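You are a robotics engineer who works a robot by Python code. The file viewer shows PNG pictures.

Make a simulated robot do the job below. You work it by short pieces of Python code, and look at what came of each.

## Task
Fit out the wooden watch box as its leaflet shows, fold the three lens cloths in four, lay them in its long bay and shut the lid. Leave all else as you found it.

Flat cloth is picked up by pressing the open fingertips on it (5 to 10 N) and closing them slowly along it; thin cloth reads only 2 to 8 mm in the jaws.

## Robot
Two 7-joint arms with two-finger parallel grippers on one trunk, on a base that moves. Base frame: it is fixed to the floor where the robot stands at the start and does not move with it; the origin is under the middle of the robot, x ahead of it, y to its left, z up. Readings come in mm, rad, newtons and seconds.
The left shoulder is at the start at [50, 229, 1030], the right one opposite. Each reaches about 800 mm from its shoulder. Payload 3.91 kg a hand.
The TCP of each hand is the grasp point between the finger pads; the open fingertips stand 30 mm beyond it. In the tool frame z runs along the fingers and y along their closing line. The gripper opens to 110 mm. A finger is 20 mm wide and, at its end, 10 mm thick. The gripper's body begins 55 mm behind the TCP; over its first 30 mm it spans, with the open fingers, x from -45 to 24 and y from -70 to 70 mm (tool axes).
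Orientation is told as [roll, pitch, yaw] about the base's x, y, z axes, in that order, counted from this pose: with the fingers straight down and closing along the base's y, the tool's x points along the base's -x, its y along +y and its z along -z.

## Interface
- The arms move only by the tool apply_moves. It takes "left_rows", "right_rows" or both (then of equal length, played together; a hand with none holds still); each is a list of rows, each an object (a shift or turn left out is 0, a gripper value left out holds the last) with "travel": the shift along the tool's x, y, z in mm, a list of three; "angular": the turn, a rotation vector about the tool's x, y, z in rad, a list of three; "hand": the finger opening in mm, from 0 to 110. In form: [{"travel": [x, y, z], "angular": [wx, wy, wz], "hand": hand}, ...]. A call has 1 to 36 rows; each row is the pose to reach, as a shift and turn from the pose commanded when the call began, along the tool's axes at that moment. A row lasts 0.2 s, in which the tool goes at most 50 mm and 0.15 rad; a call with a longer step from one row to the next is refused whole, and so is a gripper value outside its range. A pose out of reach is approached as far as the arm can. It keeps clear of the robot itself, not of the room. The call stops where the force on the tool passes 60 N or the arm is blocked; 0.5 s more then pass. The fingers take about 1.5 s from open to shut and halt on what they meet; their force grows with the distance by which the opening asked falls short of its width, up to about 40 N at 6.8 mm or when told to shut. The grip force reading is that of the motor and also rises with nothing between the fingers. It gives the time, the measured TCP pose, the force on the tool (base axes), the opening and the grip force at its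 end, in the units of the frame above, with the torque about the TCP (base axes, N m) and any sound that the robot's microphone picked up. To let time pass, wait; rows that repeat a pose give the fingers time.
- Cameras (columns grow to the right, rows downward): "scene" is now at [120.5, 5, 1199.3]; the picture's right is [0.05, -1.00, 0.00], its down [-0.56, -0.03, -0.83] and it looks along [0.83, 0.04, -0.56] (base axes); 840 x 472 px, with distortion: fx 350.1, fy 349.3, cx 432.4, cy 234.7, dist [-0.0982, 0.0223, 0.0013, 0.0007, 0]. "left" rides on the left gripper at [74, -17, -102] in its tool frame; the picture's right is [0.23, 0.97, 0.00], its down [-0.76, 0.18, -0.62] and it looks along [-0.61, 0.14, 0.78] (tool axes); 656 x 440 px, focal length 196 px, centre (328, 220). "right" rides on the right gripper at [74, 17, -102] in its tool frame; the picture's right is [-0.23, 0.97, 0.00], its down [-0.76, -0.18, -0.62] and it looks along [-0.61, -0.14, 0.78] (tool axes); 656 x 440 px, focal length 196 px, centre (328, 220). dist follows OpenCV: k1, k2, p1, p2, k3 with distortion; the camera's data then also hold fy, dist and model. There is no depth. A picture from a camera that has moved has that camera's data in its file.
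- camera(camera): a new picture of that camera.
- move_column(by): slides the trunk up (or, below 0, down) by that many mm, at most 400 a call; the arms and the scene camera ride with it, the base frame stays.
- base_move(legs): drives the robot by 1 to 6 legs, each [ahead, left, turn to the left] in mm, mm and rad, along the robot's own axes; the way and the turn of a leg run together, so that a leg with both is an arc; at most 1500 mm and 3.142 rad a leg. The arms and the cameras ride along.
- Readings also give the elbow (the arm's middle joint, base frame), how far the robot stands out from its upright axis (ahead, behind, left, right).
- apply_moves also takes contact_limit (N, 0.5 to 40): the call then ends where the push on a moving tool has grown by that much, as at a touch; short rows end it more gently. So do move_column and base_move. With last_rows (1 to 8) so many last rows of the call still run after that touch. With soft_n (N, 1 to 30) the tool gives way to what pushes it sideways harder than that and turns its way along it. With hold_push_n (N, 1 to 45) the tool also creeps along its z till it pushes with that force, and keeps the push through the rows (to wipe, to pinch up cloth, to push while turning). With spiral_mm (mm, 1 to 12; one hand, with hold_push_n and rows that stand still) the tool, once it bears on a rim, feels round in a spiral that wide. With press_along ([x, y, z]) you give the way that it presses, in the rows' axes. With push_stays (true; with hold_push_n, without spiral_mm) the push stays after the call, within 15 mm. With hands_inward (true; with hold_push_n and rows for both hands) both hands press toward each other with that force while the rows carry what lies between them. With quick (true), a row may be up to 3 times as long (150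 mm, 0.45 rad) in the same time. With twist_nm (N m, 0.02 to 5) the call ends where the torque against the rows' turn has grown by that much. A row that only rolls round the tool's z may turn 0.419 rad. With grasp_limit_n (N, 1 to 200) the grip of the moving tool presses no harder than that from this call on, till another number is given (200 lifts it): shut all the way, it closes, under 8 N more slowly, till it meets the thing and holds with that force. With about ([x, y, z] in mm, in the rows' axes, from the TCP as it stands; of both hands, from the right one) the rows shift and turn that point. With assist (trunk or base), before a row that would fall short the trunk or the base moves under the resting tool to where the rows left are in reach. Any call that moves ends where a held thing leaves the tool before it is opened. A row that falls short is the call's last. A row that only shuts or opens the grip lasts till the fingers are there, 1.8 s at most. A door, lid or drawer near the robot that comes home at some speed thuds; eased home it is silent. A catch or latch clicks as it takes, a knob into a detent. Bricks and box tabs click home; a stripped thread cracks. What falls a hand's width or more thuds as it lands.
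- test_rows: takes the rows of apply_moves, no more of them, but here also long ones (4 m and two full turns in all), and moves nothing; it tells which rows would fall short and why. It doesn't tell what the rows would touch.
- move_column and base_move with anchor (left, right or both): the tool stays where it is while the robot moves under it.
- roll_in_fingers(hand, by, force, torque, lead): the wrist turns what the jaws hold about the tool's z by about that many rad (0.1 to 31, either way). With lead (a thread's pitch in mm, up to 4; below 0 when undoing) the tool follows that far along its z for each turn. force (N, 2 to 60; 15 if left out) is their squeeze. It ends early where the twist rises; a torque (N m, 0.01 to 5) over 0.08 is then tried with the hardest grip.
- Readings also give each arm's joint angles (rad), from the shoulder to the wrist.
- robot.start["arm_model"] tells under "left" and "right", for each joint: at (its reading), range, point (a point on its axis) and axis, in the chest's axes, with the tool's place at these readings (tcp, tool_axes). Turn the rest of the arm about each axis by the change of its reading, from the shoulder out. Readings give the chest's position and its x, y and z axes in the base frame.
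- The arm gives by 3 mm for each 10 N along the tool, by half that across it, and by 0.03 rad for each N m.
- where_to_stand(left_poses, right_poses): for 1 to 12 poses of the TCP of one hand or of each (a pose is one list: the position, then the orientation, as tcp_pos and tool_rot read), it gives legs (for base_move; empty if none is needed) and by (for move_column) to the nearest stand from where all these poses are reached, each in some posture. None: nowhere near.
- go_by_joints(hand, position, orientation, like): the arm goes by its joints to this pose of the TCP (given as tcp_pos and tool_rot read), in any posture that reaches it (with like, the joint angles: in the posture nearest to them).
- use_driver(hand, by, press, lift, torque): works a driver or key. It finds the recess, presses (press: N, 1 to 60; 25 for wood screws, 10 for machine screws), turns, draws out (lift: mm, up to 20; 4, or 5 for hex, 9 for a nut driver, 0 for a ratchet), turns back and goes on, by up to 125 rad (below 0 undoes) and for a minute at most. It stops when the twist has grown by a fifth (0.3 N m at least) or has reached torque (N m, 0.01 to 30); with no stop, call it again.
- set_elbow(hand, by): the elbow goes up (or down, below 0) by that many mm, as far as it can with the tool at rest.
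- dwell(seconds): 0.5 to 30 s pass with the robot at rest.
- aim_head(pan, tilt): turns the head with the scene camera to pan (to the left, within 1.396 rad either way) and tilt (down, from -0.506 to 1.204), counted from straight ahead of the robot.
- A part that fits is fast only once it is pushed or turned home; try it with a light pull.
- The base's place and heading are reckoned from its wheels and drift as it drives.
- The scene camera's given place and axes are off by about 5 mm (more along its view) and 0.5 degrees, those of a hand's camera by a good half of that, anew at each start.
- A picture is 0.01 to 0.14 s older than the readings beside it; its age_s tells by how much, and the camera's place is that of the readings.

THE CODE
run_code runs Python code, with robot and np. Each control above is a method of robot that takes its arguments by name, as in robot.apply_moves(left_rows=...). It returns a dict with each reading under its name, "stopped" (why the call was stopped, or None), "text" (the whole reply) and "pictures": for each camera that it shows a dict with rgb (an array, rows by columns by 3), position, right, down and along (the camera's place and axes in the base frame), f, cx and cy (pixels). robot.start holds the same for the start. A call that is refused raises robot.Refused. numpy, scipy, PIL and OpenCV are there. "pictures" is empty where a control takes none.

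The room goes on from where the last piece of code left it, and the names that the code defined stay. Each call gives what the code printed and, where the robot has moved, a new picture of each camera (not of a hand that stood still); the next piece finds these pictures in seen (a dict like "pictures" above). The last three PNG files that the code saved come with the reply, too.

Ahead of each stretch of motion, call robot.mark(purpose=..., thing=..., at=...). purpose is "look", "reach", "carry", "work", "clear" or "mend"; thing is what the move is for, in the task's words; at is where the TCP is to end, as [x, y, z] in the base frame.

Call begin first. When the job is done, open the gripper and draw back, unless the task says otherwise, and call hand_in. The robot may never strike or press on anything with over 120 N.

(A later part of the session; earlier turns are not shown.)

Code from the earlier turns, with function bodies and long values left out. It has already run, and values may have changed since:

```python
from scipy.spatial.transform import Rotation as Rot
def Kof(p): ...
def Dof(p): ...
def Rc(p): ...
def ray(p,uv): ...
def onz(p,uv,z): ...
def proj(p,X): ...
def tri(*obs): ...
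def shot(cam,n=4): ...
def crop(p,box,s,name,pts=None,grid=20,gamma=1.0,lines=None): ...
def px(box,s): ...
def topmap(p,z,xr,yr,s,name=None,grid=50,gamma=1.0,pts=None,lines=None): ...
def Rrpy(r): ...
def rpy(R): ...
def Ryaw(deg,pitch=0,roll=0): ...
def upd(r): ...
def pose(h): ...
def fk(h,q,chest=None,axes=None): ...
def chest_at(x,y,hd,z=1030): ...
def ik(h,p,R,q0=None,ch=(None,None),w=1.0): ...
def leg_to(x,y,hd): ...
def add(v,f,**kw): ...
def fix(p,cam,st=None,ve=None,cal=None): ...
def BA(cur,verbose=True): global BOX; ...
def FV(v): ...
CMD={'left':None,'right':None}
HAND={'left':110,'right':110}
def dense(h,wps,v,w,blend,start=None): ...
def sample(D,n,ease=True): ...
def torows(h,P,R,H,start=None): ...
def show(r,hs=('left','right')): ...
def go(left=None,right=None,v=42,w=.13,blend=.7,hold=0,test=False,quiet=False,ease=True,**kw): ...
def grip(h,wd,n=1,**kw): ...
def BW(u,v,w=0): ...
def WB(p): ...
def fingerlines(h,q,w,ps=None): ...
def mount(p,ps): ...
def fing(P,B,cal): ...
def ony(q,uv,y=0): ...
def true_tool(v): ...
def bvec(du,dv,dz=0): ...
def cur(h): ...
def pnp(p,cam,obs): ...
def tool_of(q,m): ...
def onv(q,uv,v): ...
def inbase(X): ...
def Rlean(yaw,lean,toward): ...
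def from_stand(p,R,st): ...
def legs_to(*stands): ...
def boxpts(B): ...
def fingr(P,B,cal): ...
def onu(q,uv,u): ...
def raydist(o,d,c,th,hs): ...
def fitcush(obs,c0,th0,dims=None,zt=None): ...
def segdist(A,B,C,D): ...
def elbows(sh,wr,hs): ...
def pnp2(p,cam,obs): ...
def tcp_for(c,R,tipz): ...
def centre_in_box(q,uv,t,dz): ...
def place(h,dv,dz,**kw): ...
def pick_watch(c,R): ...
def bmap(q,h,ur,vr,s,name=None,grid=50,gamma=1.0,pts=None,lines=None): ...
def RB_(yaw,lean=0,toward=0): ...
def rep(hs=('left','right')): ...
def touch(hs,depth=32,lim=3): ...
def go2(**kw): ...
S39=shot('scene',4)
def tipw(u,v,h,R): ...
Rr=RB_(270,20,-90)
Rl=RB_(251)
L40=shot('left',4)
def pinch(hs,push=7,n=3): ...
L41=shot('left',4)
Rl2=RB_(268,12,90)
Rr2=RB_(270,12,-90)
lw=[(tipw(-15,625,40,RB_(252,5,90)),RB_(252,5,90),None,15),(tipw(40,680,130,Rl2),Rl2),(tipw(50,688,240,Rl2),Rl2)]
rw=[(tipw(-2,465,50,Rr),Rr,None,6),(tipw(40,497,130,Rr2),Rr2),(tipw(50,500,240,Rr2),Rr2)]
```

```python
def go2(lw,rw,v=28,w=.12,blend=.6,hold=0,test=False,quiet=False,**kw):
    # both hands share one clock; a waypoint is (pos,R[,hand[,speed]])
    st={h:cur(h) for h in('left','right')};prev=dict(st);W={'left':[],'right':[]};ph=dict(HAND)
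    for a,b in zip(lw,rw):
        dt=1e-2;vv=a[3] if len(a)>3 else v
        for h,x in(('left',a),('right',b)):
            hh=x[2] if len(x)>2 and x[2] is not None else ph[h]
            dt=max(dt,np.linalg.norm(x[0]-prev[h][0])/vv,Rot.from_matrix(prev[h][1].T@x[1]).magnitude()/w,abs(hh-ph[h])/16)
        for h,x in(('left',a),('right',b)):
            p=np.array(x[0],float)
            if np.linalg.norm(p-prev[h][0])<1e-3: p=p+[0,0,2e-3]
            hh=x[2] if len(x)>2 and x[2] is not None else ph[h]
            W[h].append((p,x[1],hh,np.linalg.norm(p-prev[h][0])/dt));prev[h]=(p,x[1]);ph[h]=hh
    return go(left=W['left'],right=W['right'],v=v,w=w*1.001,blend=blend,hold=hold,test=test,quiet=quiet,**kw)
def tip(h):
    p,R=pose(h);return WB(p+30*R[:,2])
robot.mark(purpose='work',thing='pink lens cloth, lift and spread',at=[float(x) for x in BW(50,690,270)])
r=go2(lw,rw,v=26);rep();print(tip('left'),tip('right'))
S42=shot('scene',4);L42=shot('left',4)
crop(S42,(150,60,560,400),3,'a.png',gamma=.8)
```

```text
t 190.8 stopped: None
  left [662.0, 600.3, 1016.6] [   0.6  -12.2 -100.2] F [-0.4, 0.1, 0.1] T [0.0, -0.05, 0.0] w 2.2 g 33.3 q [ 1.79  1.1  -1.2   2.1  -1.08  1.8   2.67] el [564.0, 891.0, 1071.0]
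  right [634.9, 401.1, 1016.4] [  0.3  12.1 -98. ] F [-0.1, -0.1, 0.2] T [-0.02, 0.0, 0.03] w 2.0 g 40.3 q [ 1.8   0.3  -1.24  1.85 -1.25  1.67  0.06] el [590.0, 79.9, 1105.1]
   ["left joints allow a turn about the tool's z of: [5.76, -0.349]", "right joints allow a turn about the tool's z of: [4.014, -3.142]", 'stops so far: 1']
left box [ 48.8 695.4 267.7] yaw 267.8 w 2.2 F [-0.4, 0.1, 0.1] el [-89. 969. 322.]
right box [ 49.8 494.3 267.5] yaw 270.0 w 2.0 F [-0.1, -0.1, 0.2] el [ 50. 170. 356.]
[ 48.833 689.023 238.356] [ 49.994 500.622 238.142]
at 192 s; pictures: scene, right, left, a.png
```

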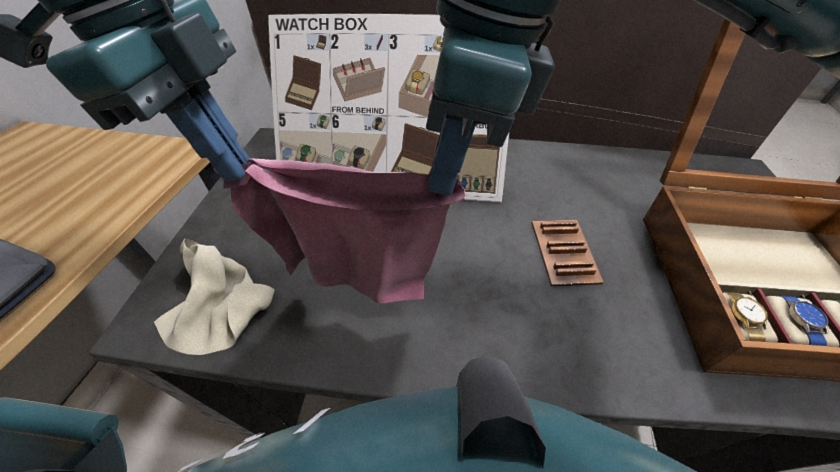

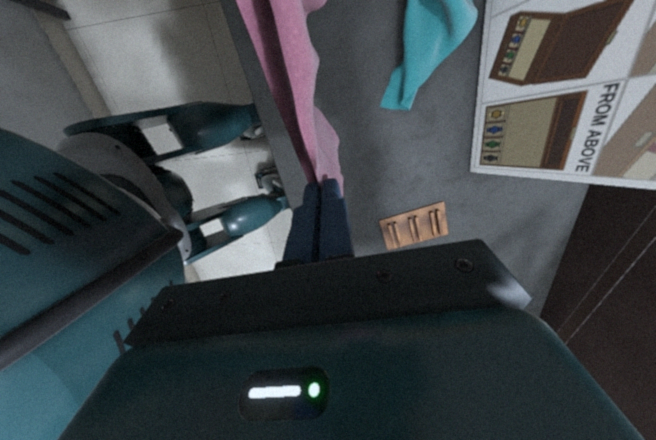

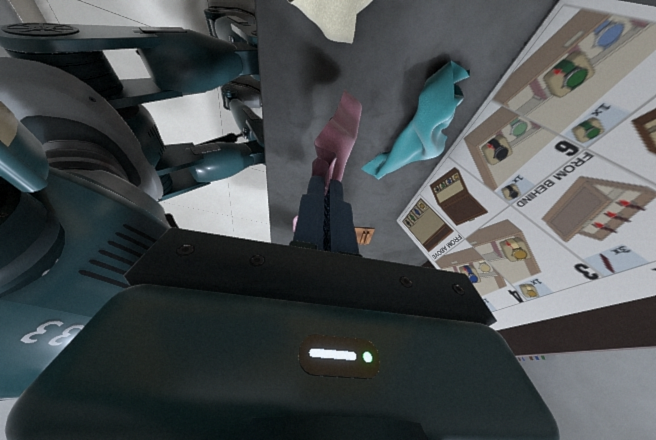

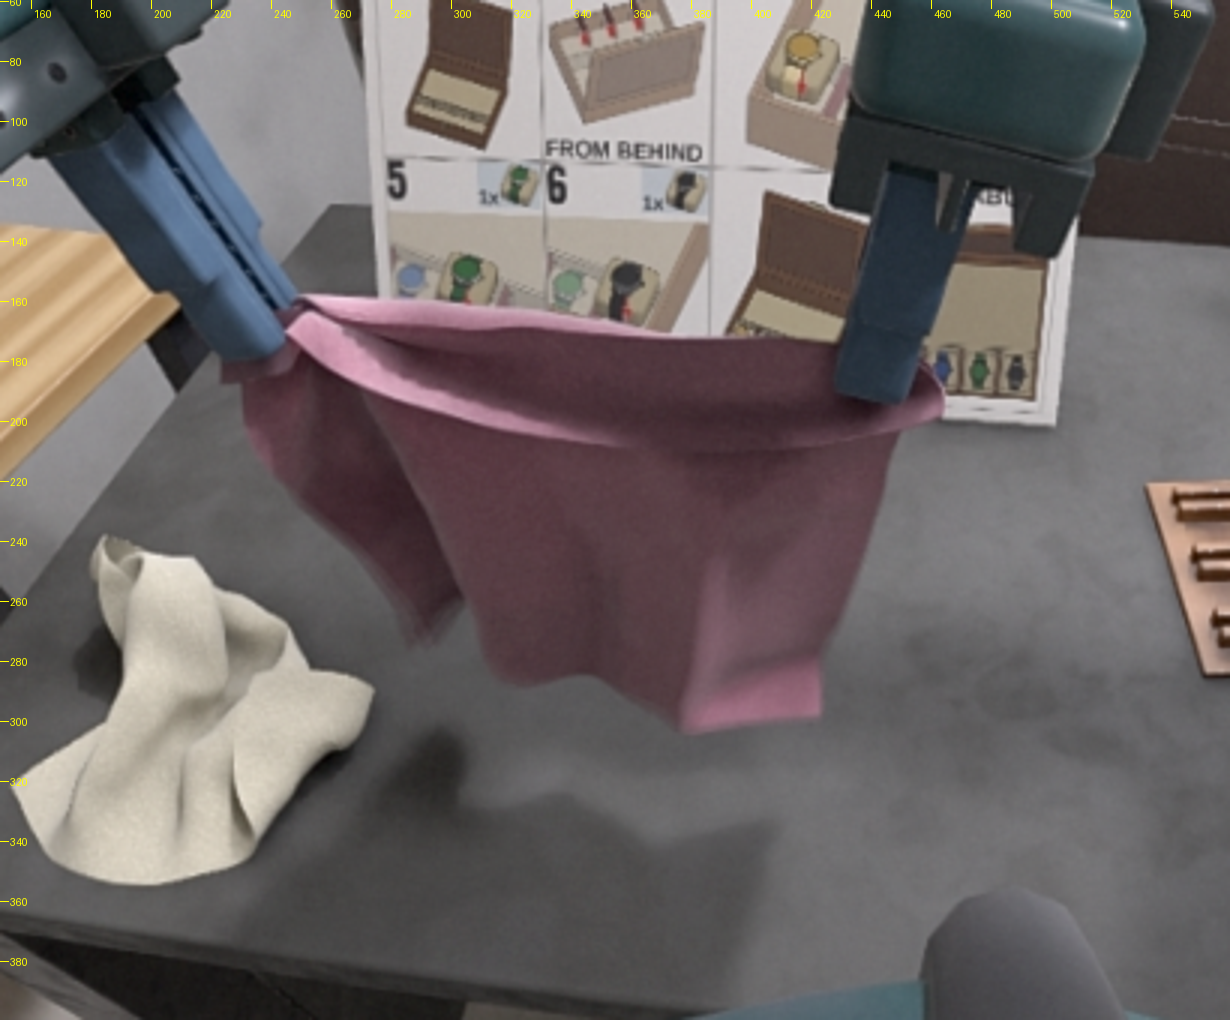

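```python
pl,Rl=cur('left');pr,Rr=cur('right')
r=go2([(pl+bvec(0,7),Rl)],[(pr+bvec(0,-7),Rr)],v=2,contact_limit=1.5,ease=False);rep();print(tip('left')-tip('right'))
S43=shot('scene',3);L43=shot('left',3);R43=shot('right',3)
crop(S43,(190,120,500,330),4,'a.png',gamma=.7)
crop(L43,(260,60,420,220),5,'b.png',gamma=.7)
crop(R43,(200,0,400,220),4,'c.png',gamma=.7)
```

```text
t 195.3 stopped: stopped in row 4 (left hand): the force on the tool changed by as much as was asked; the commanded pose now lies on the row's line, as far along as the tool got
  left [663.7, 606.6, 1015.6] [   0.6  -12.3 -100.2] F [-0.3, -1.4, -0.3] T [-0.03, -0.01, -0.02] w 2.2 g 33.8 q [ 1.79  1.12 -1.2   2.09 -1.08  1.81  2.65] el [560.0, 894.1, 1069.9]
  right [634.0, 395.3, 1016.0] [  0.3  12.2 -98. ] F [0.3, 1.4, -0.2] T [0.03, 0.01, 0.03] w 2.0 g 40.0 q [ 1.8   0.32 -1.24  1.87 -1.25  1.67  0.06] el [588.0, 73.9, 1103.0]
   ["left joints allow a turn about the tool's z of: [5.76, -0.349]", "right joints allow a turn about the tool's z of: [4.014, -3.142]", 'stops so far: 1', "stopped in row 4 (left hand): the force on the tool changed by as much as was asked; the commanded pose now lies on the row's line, as far along as the tool got"]
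left box [ 49.6 701.8 266.7] yaw 267.8 w 2.2 F [-0.3, -1.4, -0.3] el [-93. 972. 321.]
right box [ 49.8 488.5 267.1] yaw 270.0 w 2.0 F [0.3, 1.4, -0.2] el [ 49. 164. 354.]
[ -0.253 200.657  -0.392]
at 196 s; pictures: scene, right, left, a.png, b.png, c.png
```

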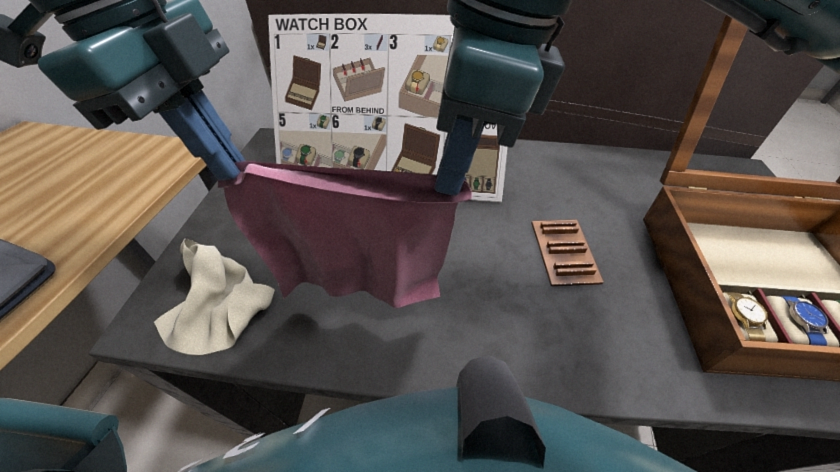

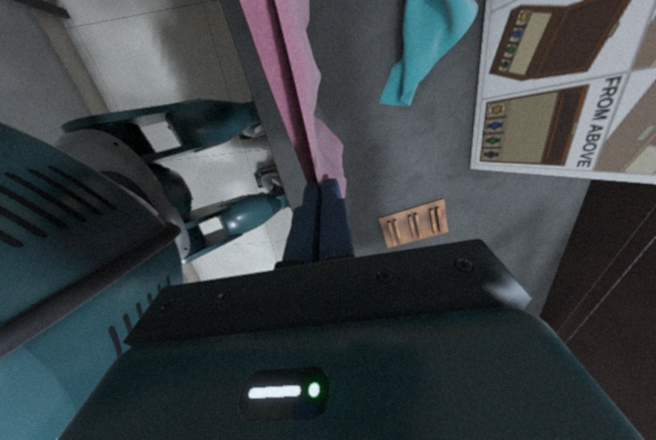

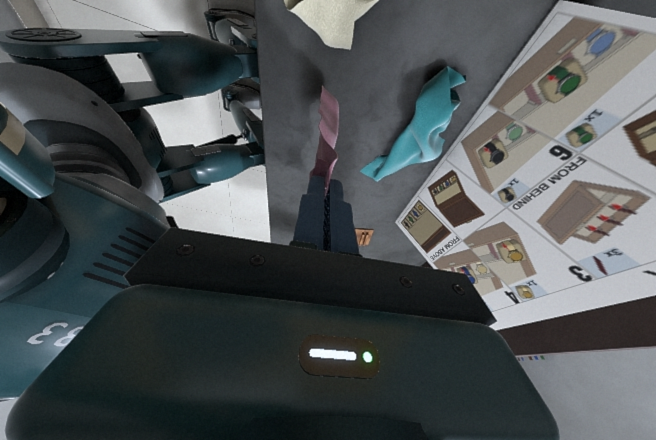

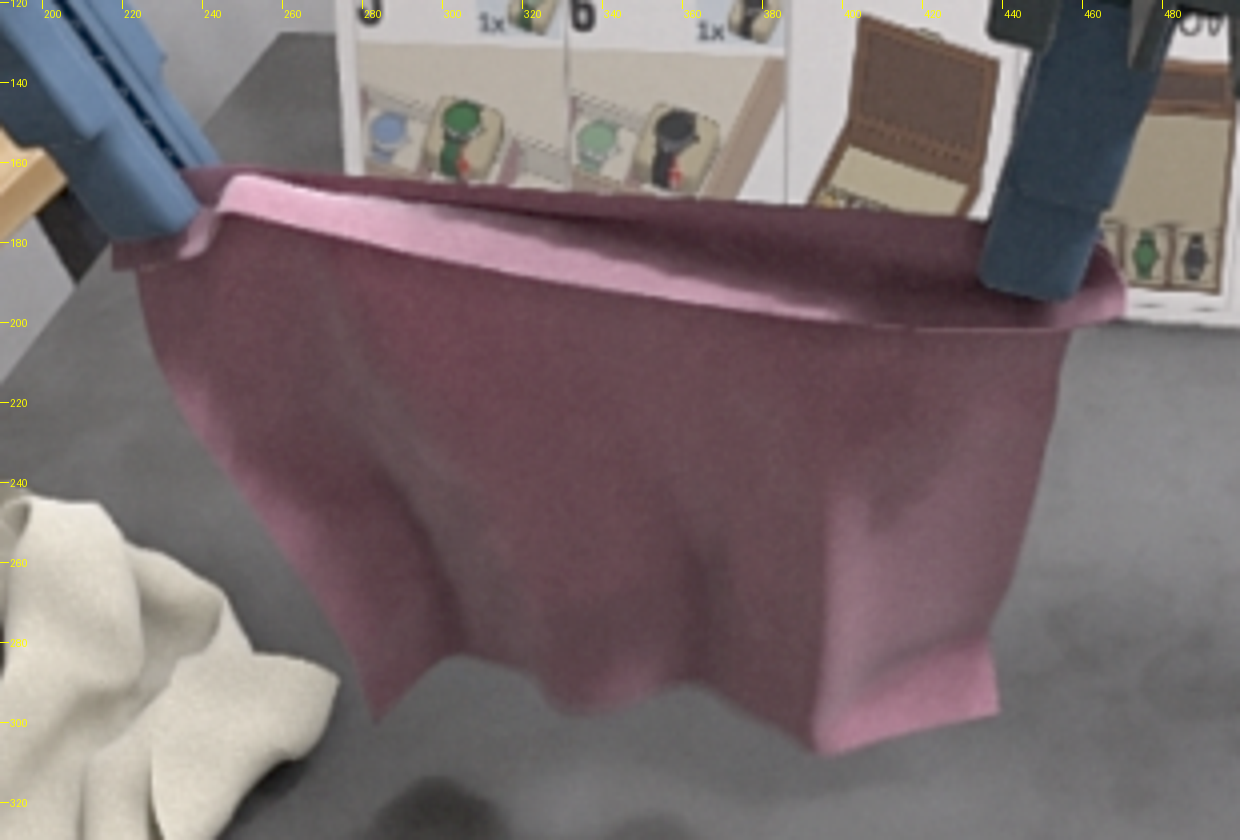

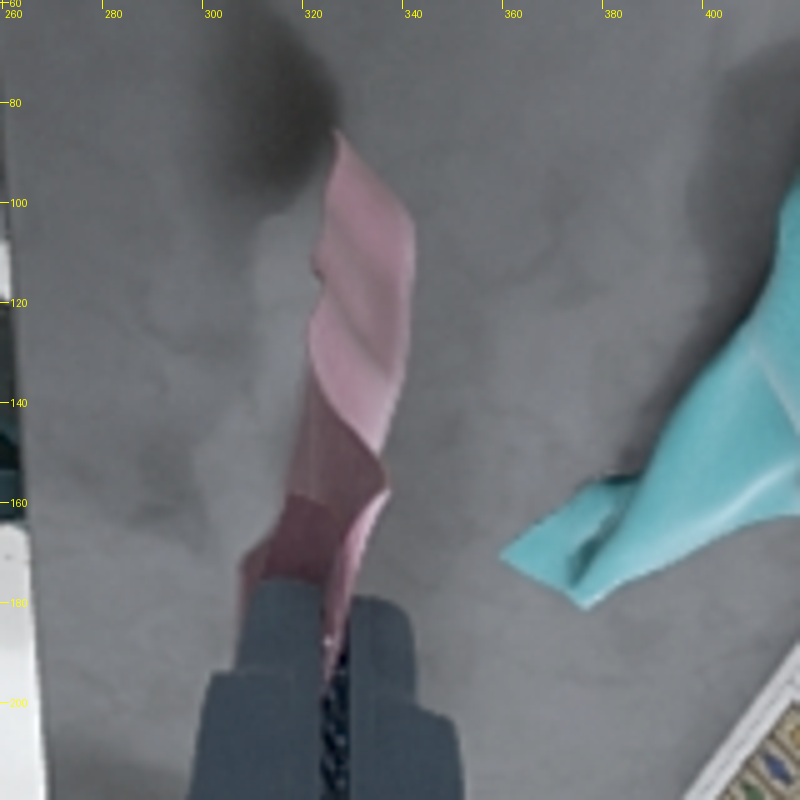

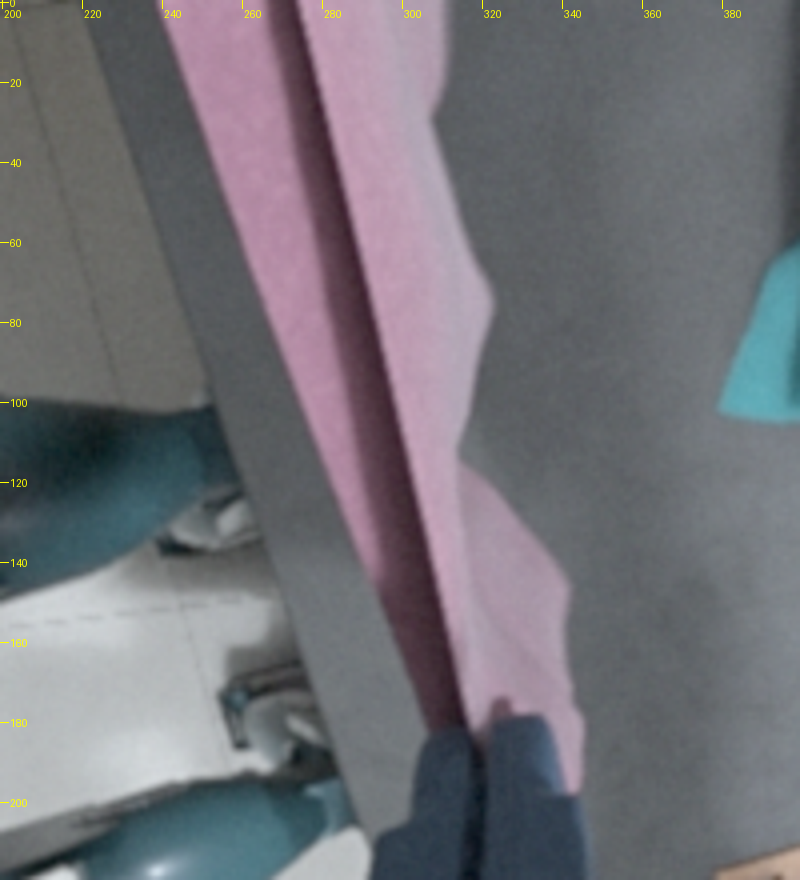

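```python
a=px((190,120),4);b=px((260,60),5)
qs=fix(S43,'scene');ql=fix(L43,'left')
X,e=tri((qs,a(376,723)),(ql,b(337,129)));print(WB(X),e)
for uv in[(999,713),(820,754),(580,716),(112,268),(1128,312),(1070,335)]:print(uv,onu(qs,a(*uv),50).round(),onu(qs,a(*uv),40).round())
```

```text
[ 39.244 705.176  33.656] [4.78 4.78]
(999, 713) [ 50. 502.  51.] [ 40. 501.  67.]
(820, 754) [ 50. 562.  15.] [ 40. 558.  33.]
(580, 716) [ 50. 643.  25.] [ 40. 636.  43.]
(112, 268) [ 50. 721. 217.] [ 40. 711. 226.]
(1128, 312) [ 50. 475. 222.] [ 40. 476. 231.]
(1070, 335) [ 50. 488. 214.] [ 40. 488. 223.]
at 196 s; pictures: none, as the robot has not moved
```

```python
def pair(u,h,vl,vr,Rl,Rr,sp=None,ul=0):
    a=(tipw(u+ul,vl,h,Rl),Rl);b=(tipw(u,vr,h,Rr),Rr)
    return (a+(None,sp) if sp else a),b
VL,VR=685,486
W=[pair(-35,222,VL,VR,Rl2,Rr2,20),pair(-25,196,VL,VR,Rl2,Rr2,12),pair(15,172,VL,VR,Rl2,Rr2,15),pair(108,88,VL,VR,Rl2,Rr2,18)]
lw,rw=zip(*W);S=go2(lw,rw,test=True)
```

```text
18 rows; every row is in reach
at 197 s; pictures: scene
```

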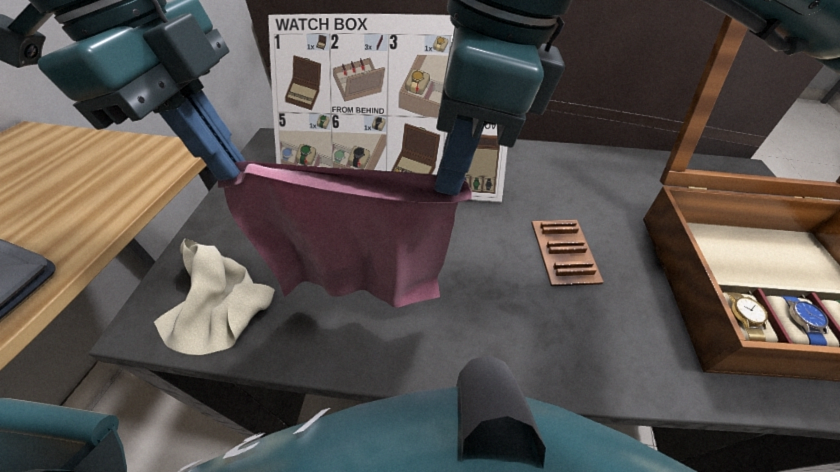

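```python
robot.mark(purpose='work',thing='pink lens cloth, lay down and first fold',at=[float(x) for x in BW(108,690,118)])
r=go2(lw,rw);rep()
S44=shot('scene',4);L44=shot('left',3);R44=shot('right',3)
bmap(fix(S44,'scene'),2,(-100,200),(400,800),3,'a.png');
crop(L44,(180,0,460,240),4,'b.png',gamma=.8)
```

```text
t 201.4 stopped: None
  left [720.4, 588.0, 866.3] [   0.2  -11.7 -100.1] F [0.0, -0.2, 0.0] T [-0.02, 0.0, -0.02] w 2.2 g 33.8 q [ 1.49  1.07 -1.39  2.05 -1.44  1.51  2.51] el [576.1, 884.0, 1019.2]
  right [690.3, 377.8, 865.5] [ -0.2  11.6 -98.1] F [-0.1, 0.3, -0.2] T [0.01, -0.03, 0.04] w 2.0 g 40.4 q [ 1.53  0.38 -1.46  1.83 -1.55  1.48 -0.12] el [589.0, 57.1, 1020.0]
   ["left joints allow a turn about the tool's z of: [5.411, -0.524]", "right joints allow a turn about the tool's z of: [3.142, -2.793]", 'stops so far: 1']
left box [108.3 691.4 117.4] yaw 268.0 w 2.2 F [0.0, -0.2, 0.0] el [-76. 964. 270.]
right box [108.  479.  116.6] yaw 270.0 w 2.0 F [-0.1, 0.3, -0.2] el [ 53. 147. 271.]
at 201 s; pictures: scene, right, left, a.png, b.png
```

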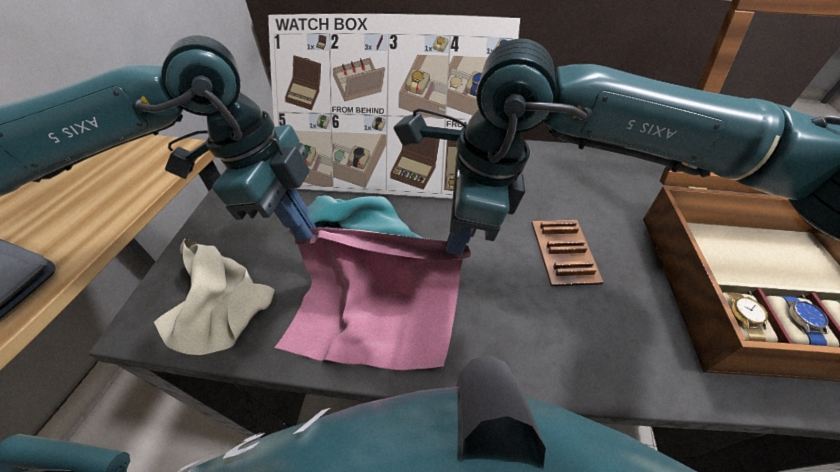

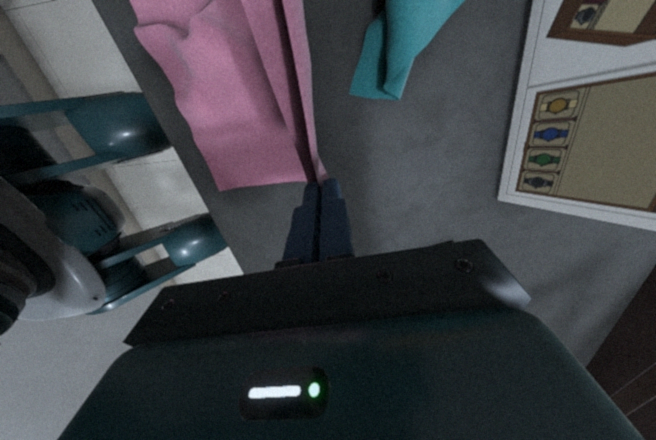

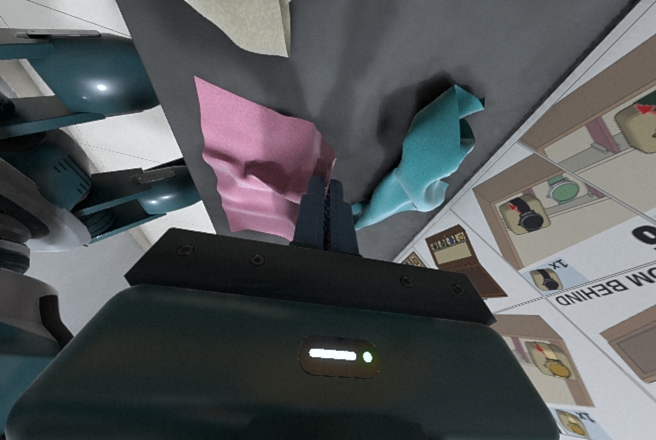

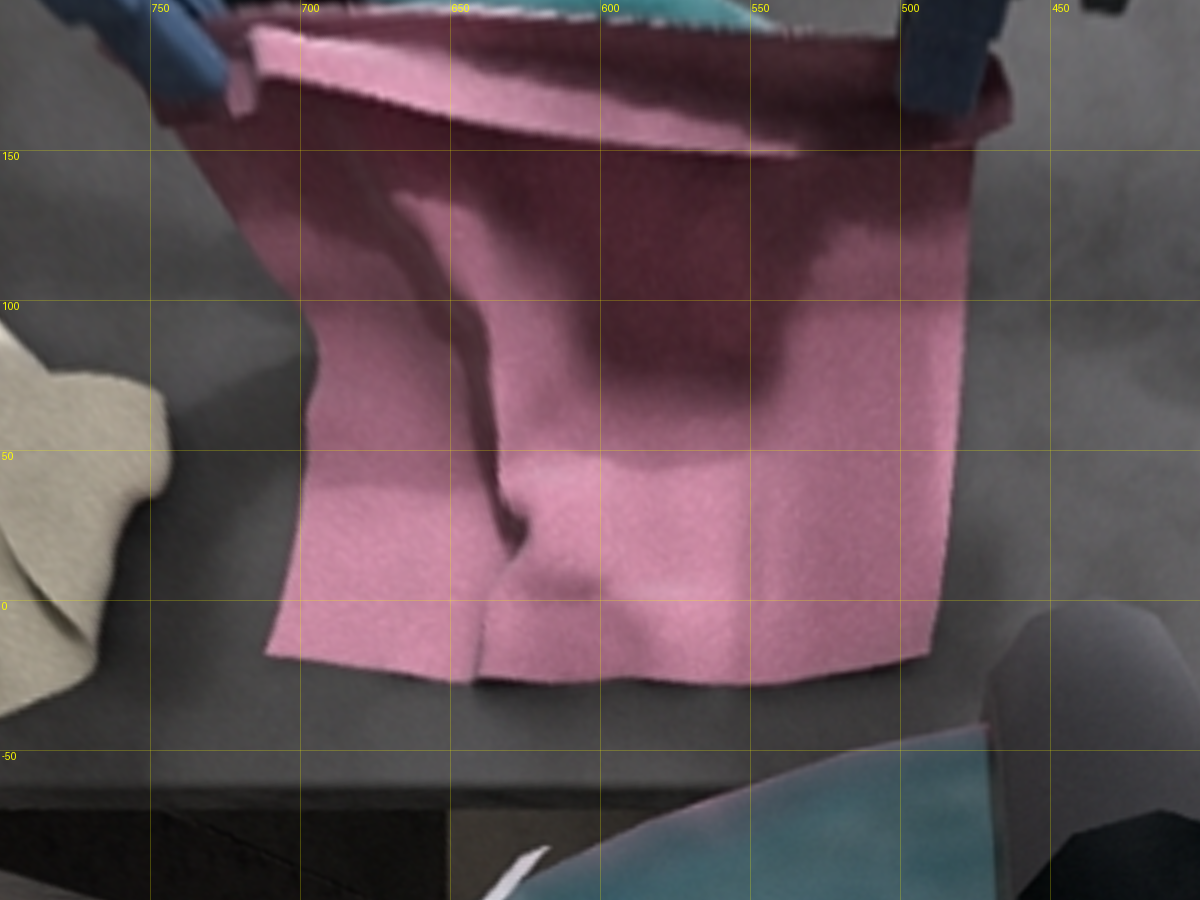

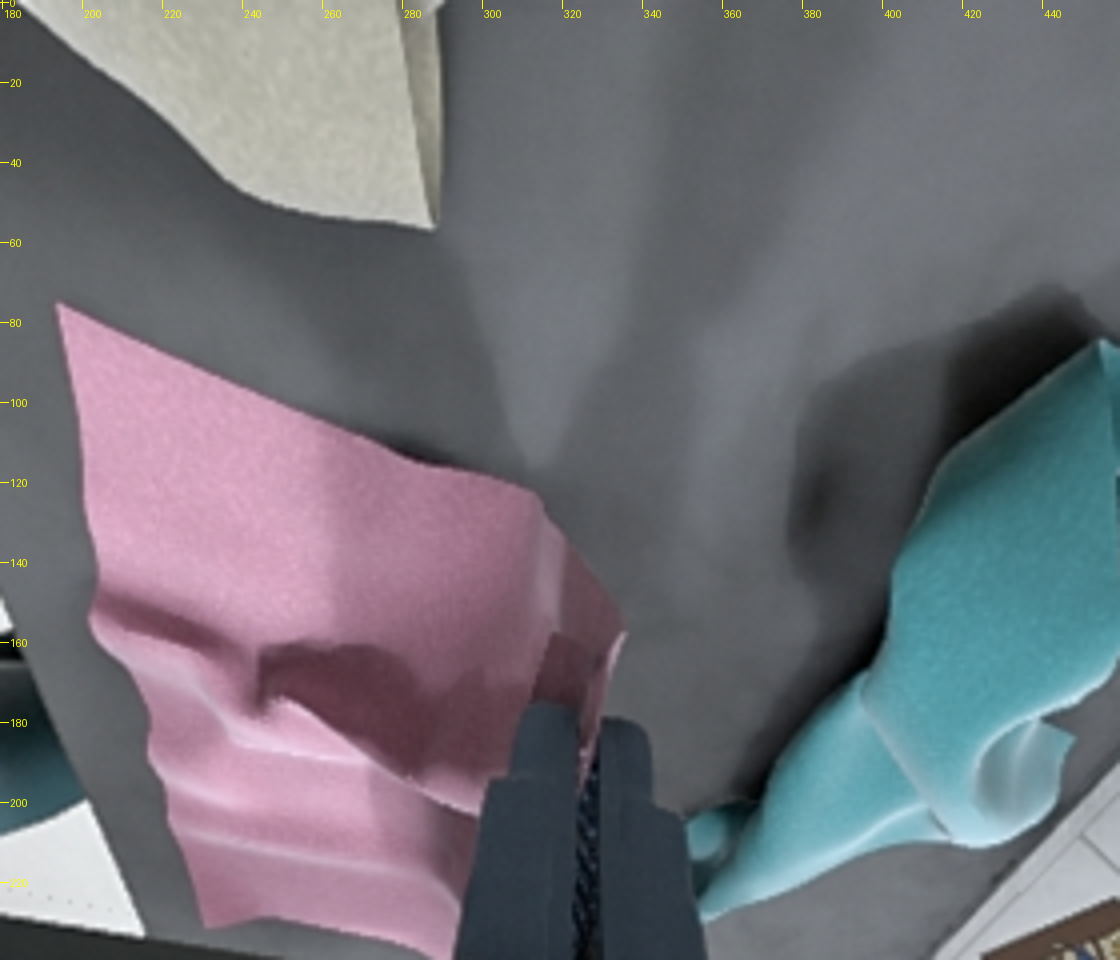

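```python
W=[pair(80,80,688,489,Rl2,Rr2,14),pair(45,56,692,493,Rl2,Rr2,14),pair(22,28,695,496,Rl2,Rr2,12),pair(18,11,695,496,Rl2,Rr2,8)]
lw,rw=zip(*W)
robot.mark(purpose='work',thing='pink lens cloth, first fold',at=[float(x) for x in BW(18,700,40)])
r=go2(lw,rw);rep()
S45=shot('scene',4);L45=shot('left',3);R45=shot('right',3)
bmap(fix(S45,'scene'),4,(-100,200),(400,800),3,'a.png');
crop(L45,(180,40,500,260),3.6,'b.png',gamma=.8);crop(R45,(150,0,500,240),3.3,'c.png',gamma=.7)
```

```text
t 204.1 stopped: None
  left [632.5, 610.3, 789.7] [   0.2  -11.7 -100.2] F [0.1, -0.6, 0.1] T [0.02, 0.02, -0.02] w 2.2 g 33.8 q [ 1.29  1.29 -1.48  2.36 -1.66  1.32  2.6 ] el [516.9, 922.2, 1002.1]
  right [602.1, 399.7, 789.5] [ -0.2  11.5 -98.1] F [-0.1, 0.3, 0.5] T [0.05, -0.03, 0.03] w 2.0 g 39.9 q [ 1.41  0.36 -1.61  2.11 -1.78  1.36  0.18] el [588.0, 62.0, 982.1]
   ["left joints allow a turn about the tool's z of: [5.585, -0.349]", "right joints allow a turn about the tool's z of: [2.967, -3.142]", 'stops so far: 1']
left box [ 18.2 701.1  40.8] yaw 267.8 w 2.2 F [0.1, -0.6, 0.1] el [-140.  994.  253.]
right box [ 17.6 488.4  40.6] yaw 270.0 w 2.0 F [-0.1, 0.3, 0.5] el [ 51. 152. 233.]
at 204 s; pictures: scene, right, left, a.png, b.png, c.png
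```

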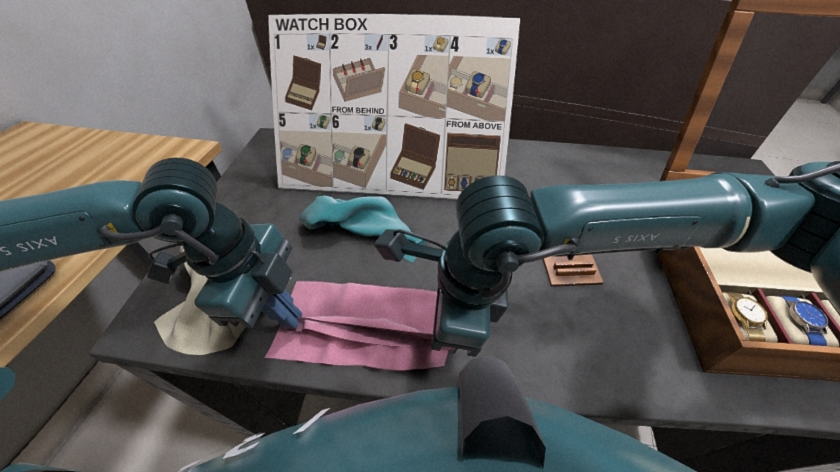

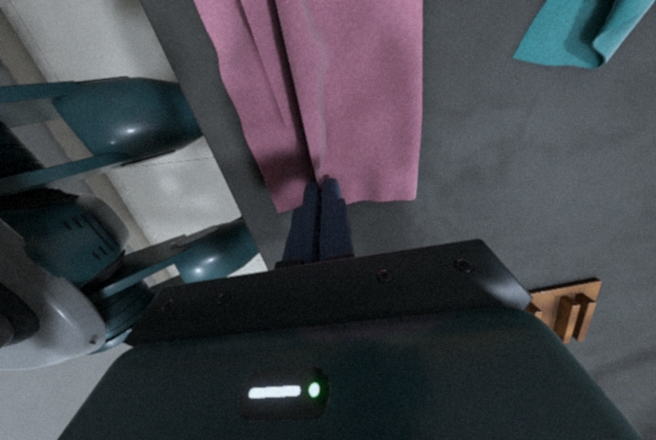

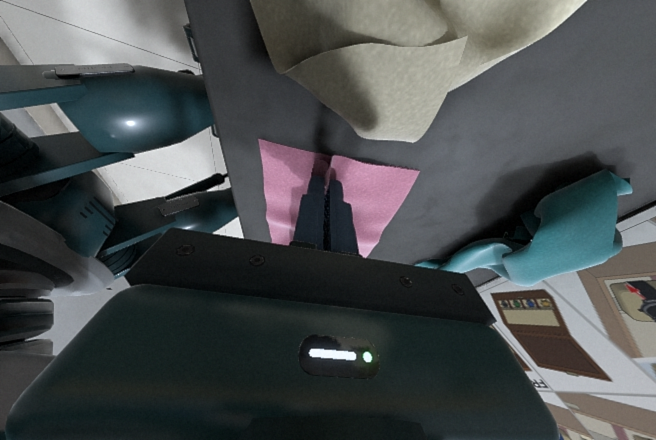

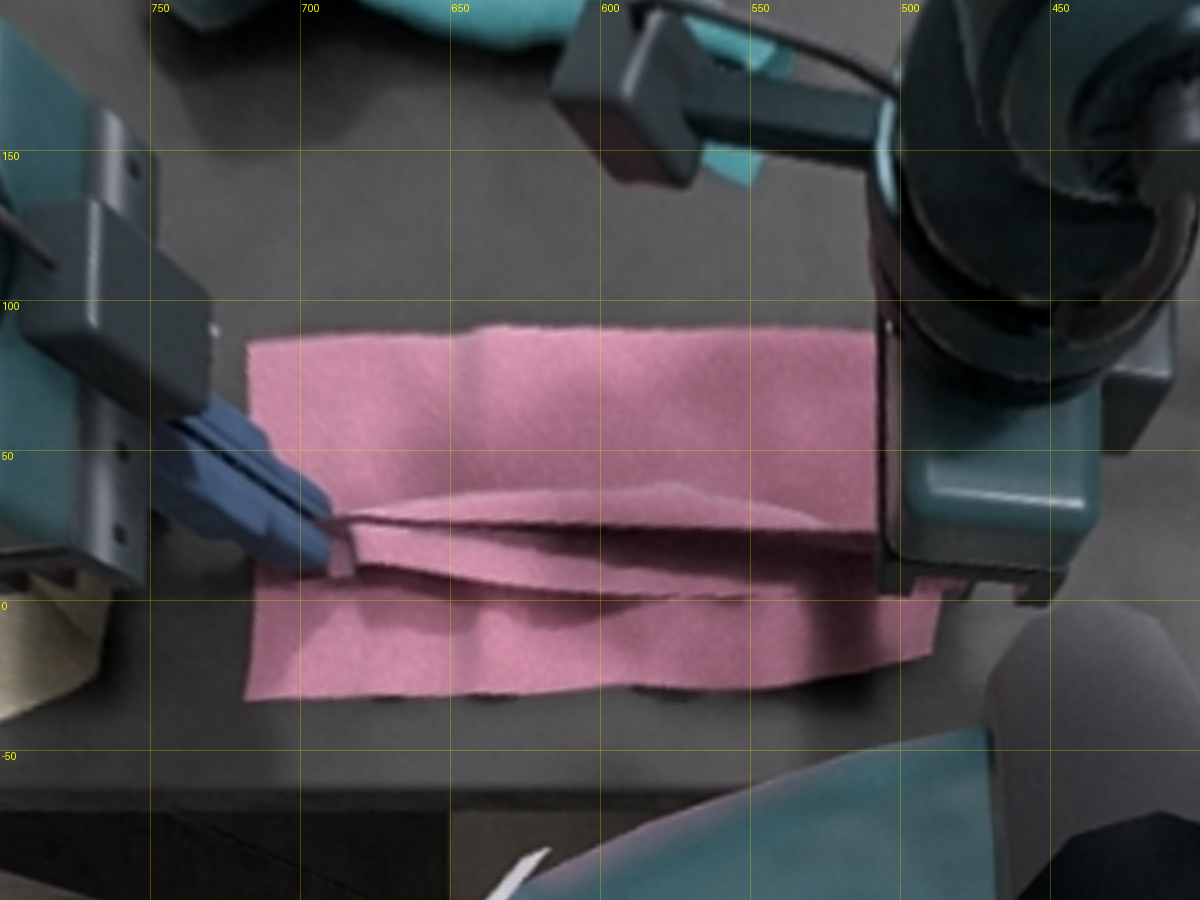

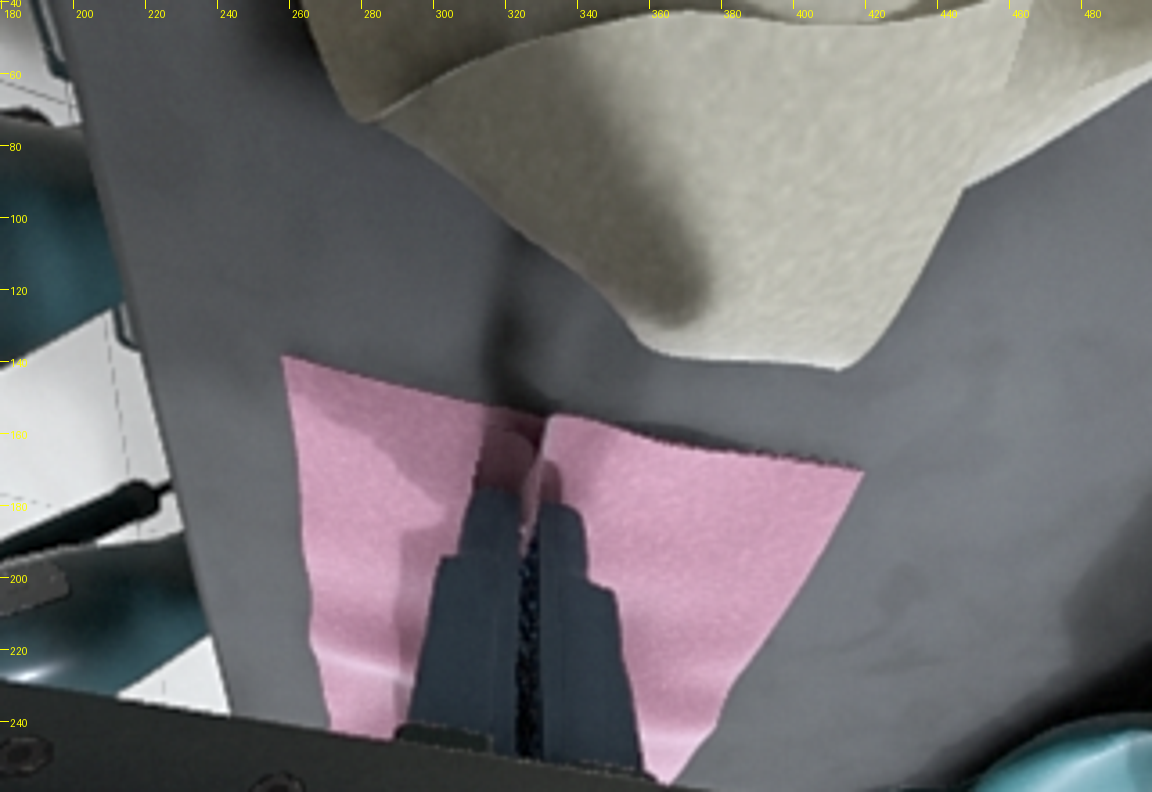

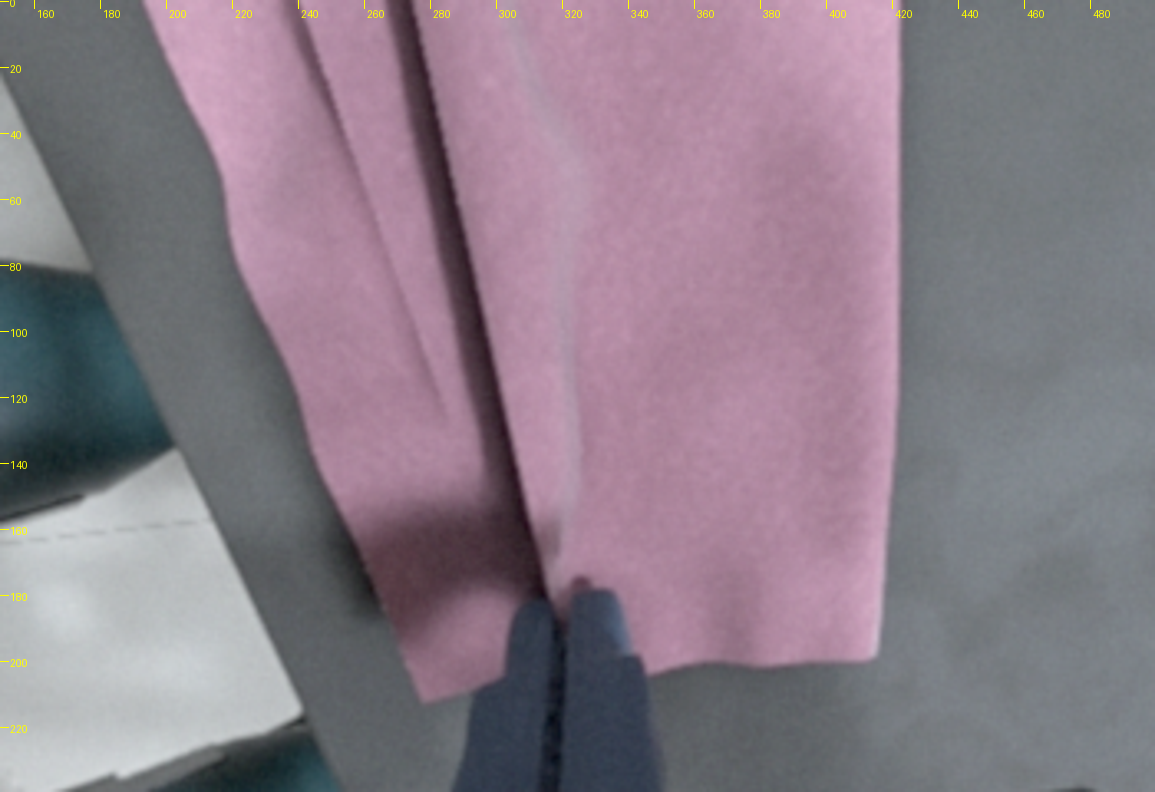

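```python
def pair2(ul,ur,h,vl,vr,Rl,Rr,hand=None,sp=10):
    return (tipw(ul,vl,h,Rl),Rl,hand,sp),(tipw(ur,vr,h,Rr),Rr,hand,sp)
W=[pair2(9,15,7,695,496.5,Rl2,Rr2,0,6),pair2(-10,-4,7,695,496.5,Rl2,Rr2,40,5)]
lw,rw=zip(*W);r=go2(lw,rw,blend=0,ease=False,hold=1);rep()
robot.mark(purpose='clear',thing='pink lens cloth',at=[float(x) for x in BW(20,760,140)])
W=[pair2(-10,-4,45,697,494,Rl2,Rr2,40,15),pair2(20,40,110,750,420,Rl2,Rr2,40,35)]
lw,rw=zip(*W);r=go2(lw,rw);rep()
S46=shot('scene',4);L46=shot('left',3);R46=shot('right',3)
bmap(fix(S46,'scene'),4,(-100,200),(400,800),3,'a.png');
crop(S46,(250,260,480,390),5,'b.png',gamma=.8);crop(R46,(100,0,450,200),3.3,'c.png',gamma=.7)
```

```text
t 205.7 stopped: None
  left [605.0, 614.7, 785.8] [   0.4  -12.1 -100.1] F [0.3, 0.2, 0.1] T [-0.02, 0.04, 0.0] w 39.8 g 0.1 q [ 1.25  1.35 -1.49  2.46 -1.7   1.29  2.63] el [499.0, 931.0, 1003.9]
  right [580.8, 402.7, 784.9] [ -0.3  11.4 -98.2] F [0.1, 0.1, -0.2] T [-0.01, 0.01, 0.0] w 39.6 g 0.1 q [ 1.4   0.35 -1.63  2.17 -1.82  1.37  0.25] el [588.0, 65.0, 976.9]
   ["left joints allow a turn about the tool's z of: [5.585, -0.349]", "right joints allow a turn about the tool's z of: [2.967, -3.316]", 'stops so far: 1']
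left box [ -9.7 701.6  36.9] yaw 268.0 w 39.8 F [0.3, 0.2, 0.1] el [-159. 1000.  255.]
right box [ -3.9 488.3  36. ] yaw 269.8 w 39.6 F [0.1, 0.1, -0.2] el [ 50. 155. 228.]
t 207.6 stopped: None
  left [641.9, 665.3, 889.0] [   0.3  -12.1 -100.1] F [0.2, 0.4, -0.2] T [-0.04, 0.03, 0.0] w 39.8 g 0.0 q [ 1.45  1.46 -1.27  2.31 -1.32  1.56  2.4 ] el [470.0, 943.0, 1029.0]
  right [614.1, 321.7, 888.9] [ -0.2  11.7 -98.1] F [0.2, -0.1, -0.2] T [0.02, 0.02, 0.0] w 39.6 g 0.1 q [ 1.56  0.63 -1.39  2.19 -1.48  1.51 -0.  ] el [547.0, -7.1, 1030.0]
   ["left joints allow a turn about the tool's z of: [5.411, -0.524]", "right joints allow a turn about the tool's z of: [2.967, -2.967]", 'stops so far: 1']
left box [ 19.8 756.9 140.1] yaw 268.0 w 39.8 F [0.2, 0.4, -0.2] el [-189. 1008.  280.]
right box [ 40.4 412.8 140. ] yaw 270.0 w 39.6 F [0.2, -0.1, -0.2] el [ 20.  78. 281.]
at 208 s; pictures: scene, right, left, a.png, b.png, c.png
```

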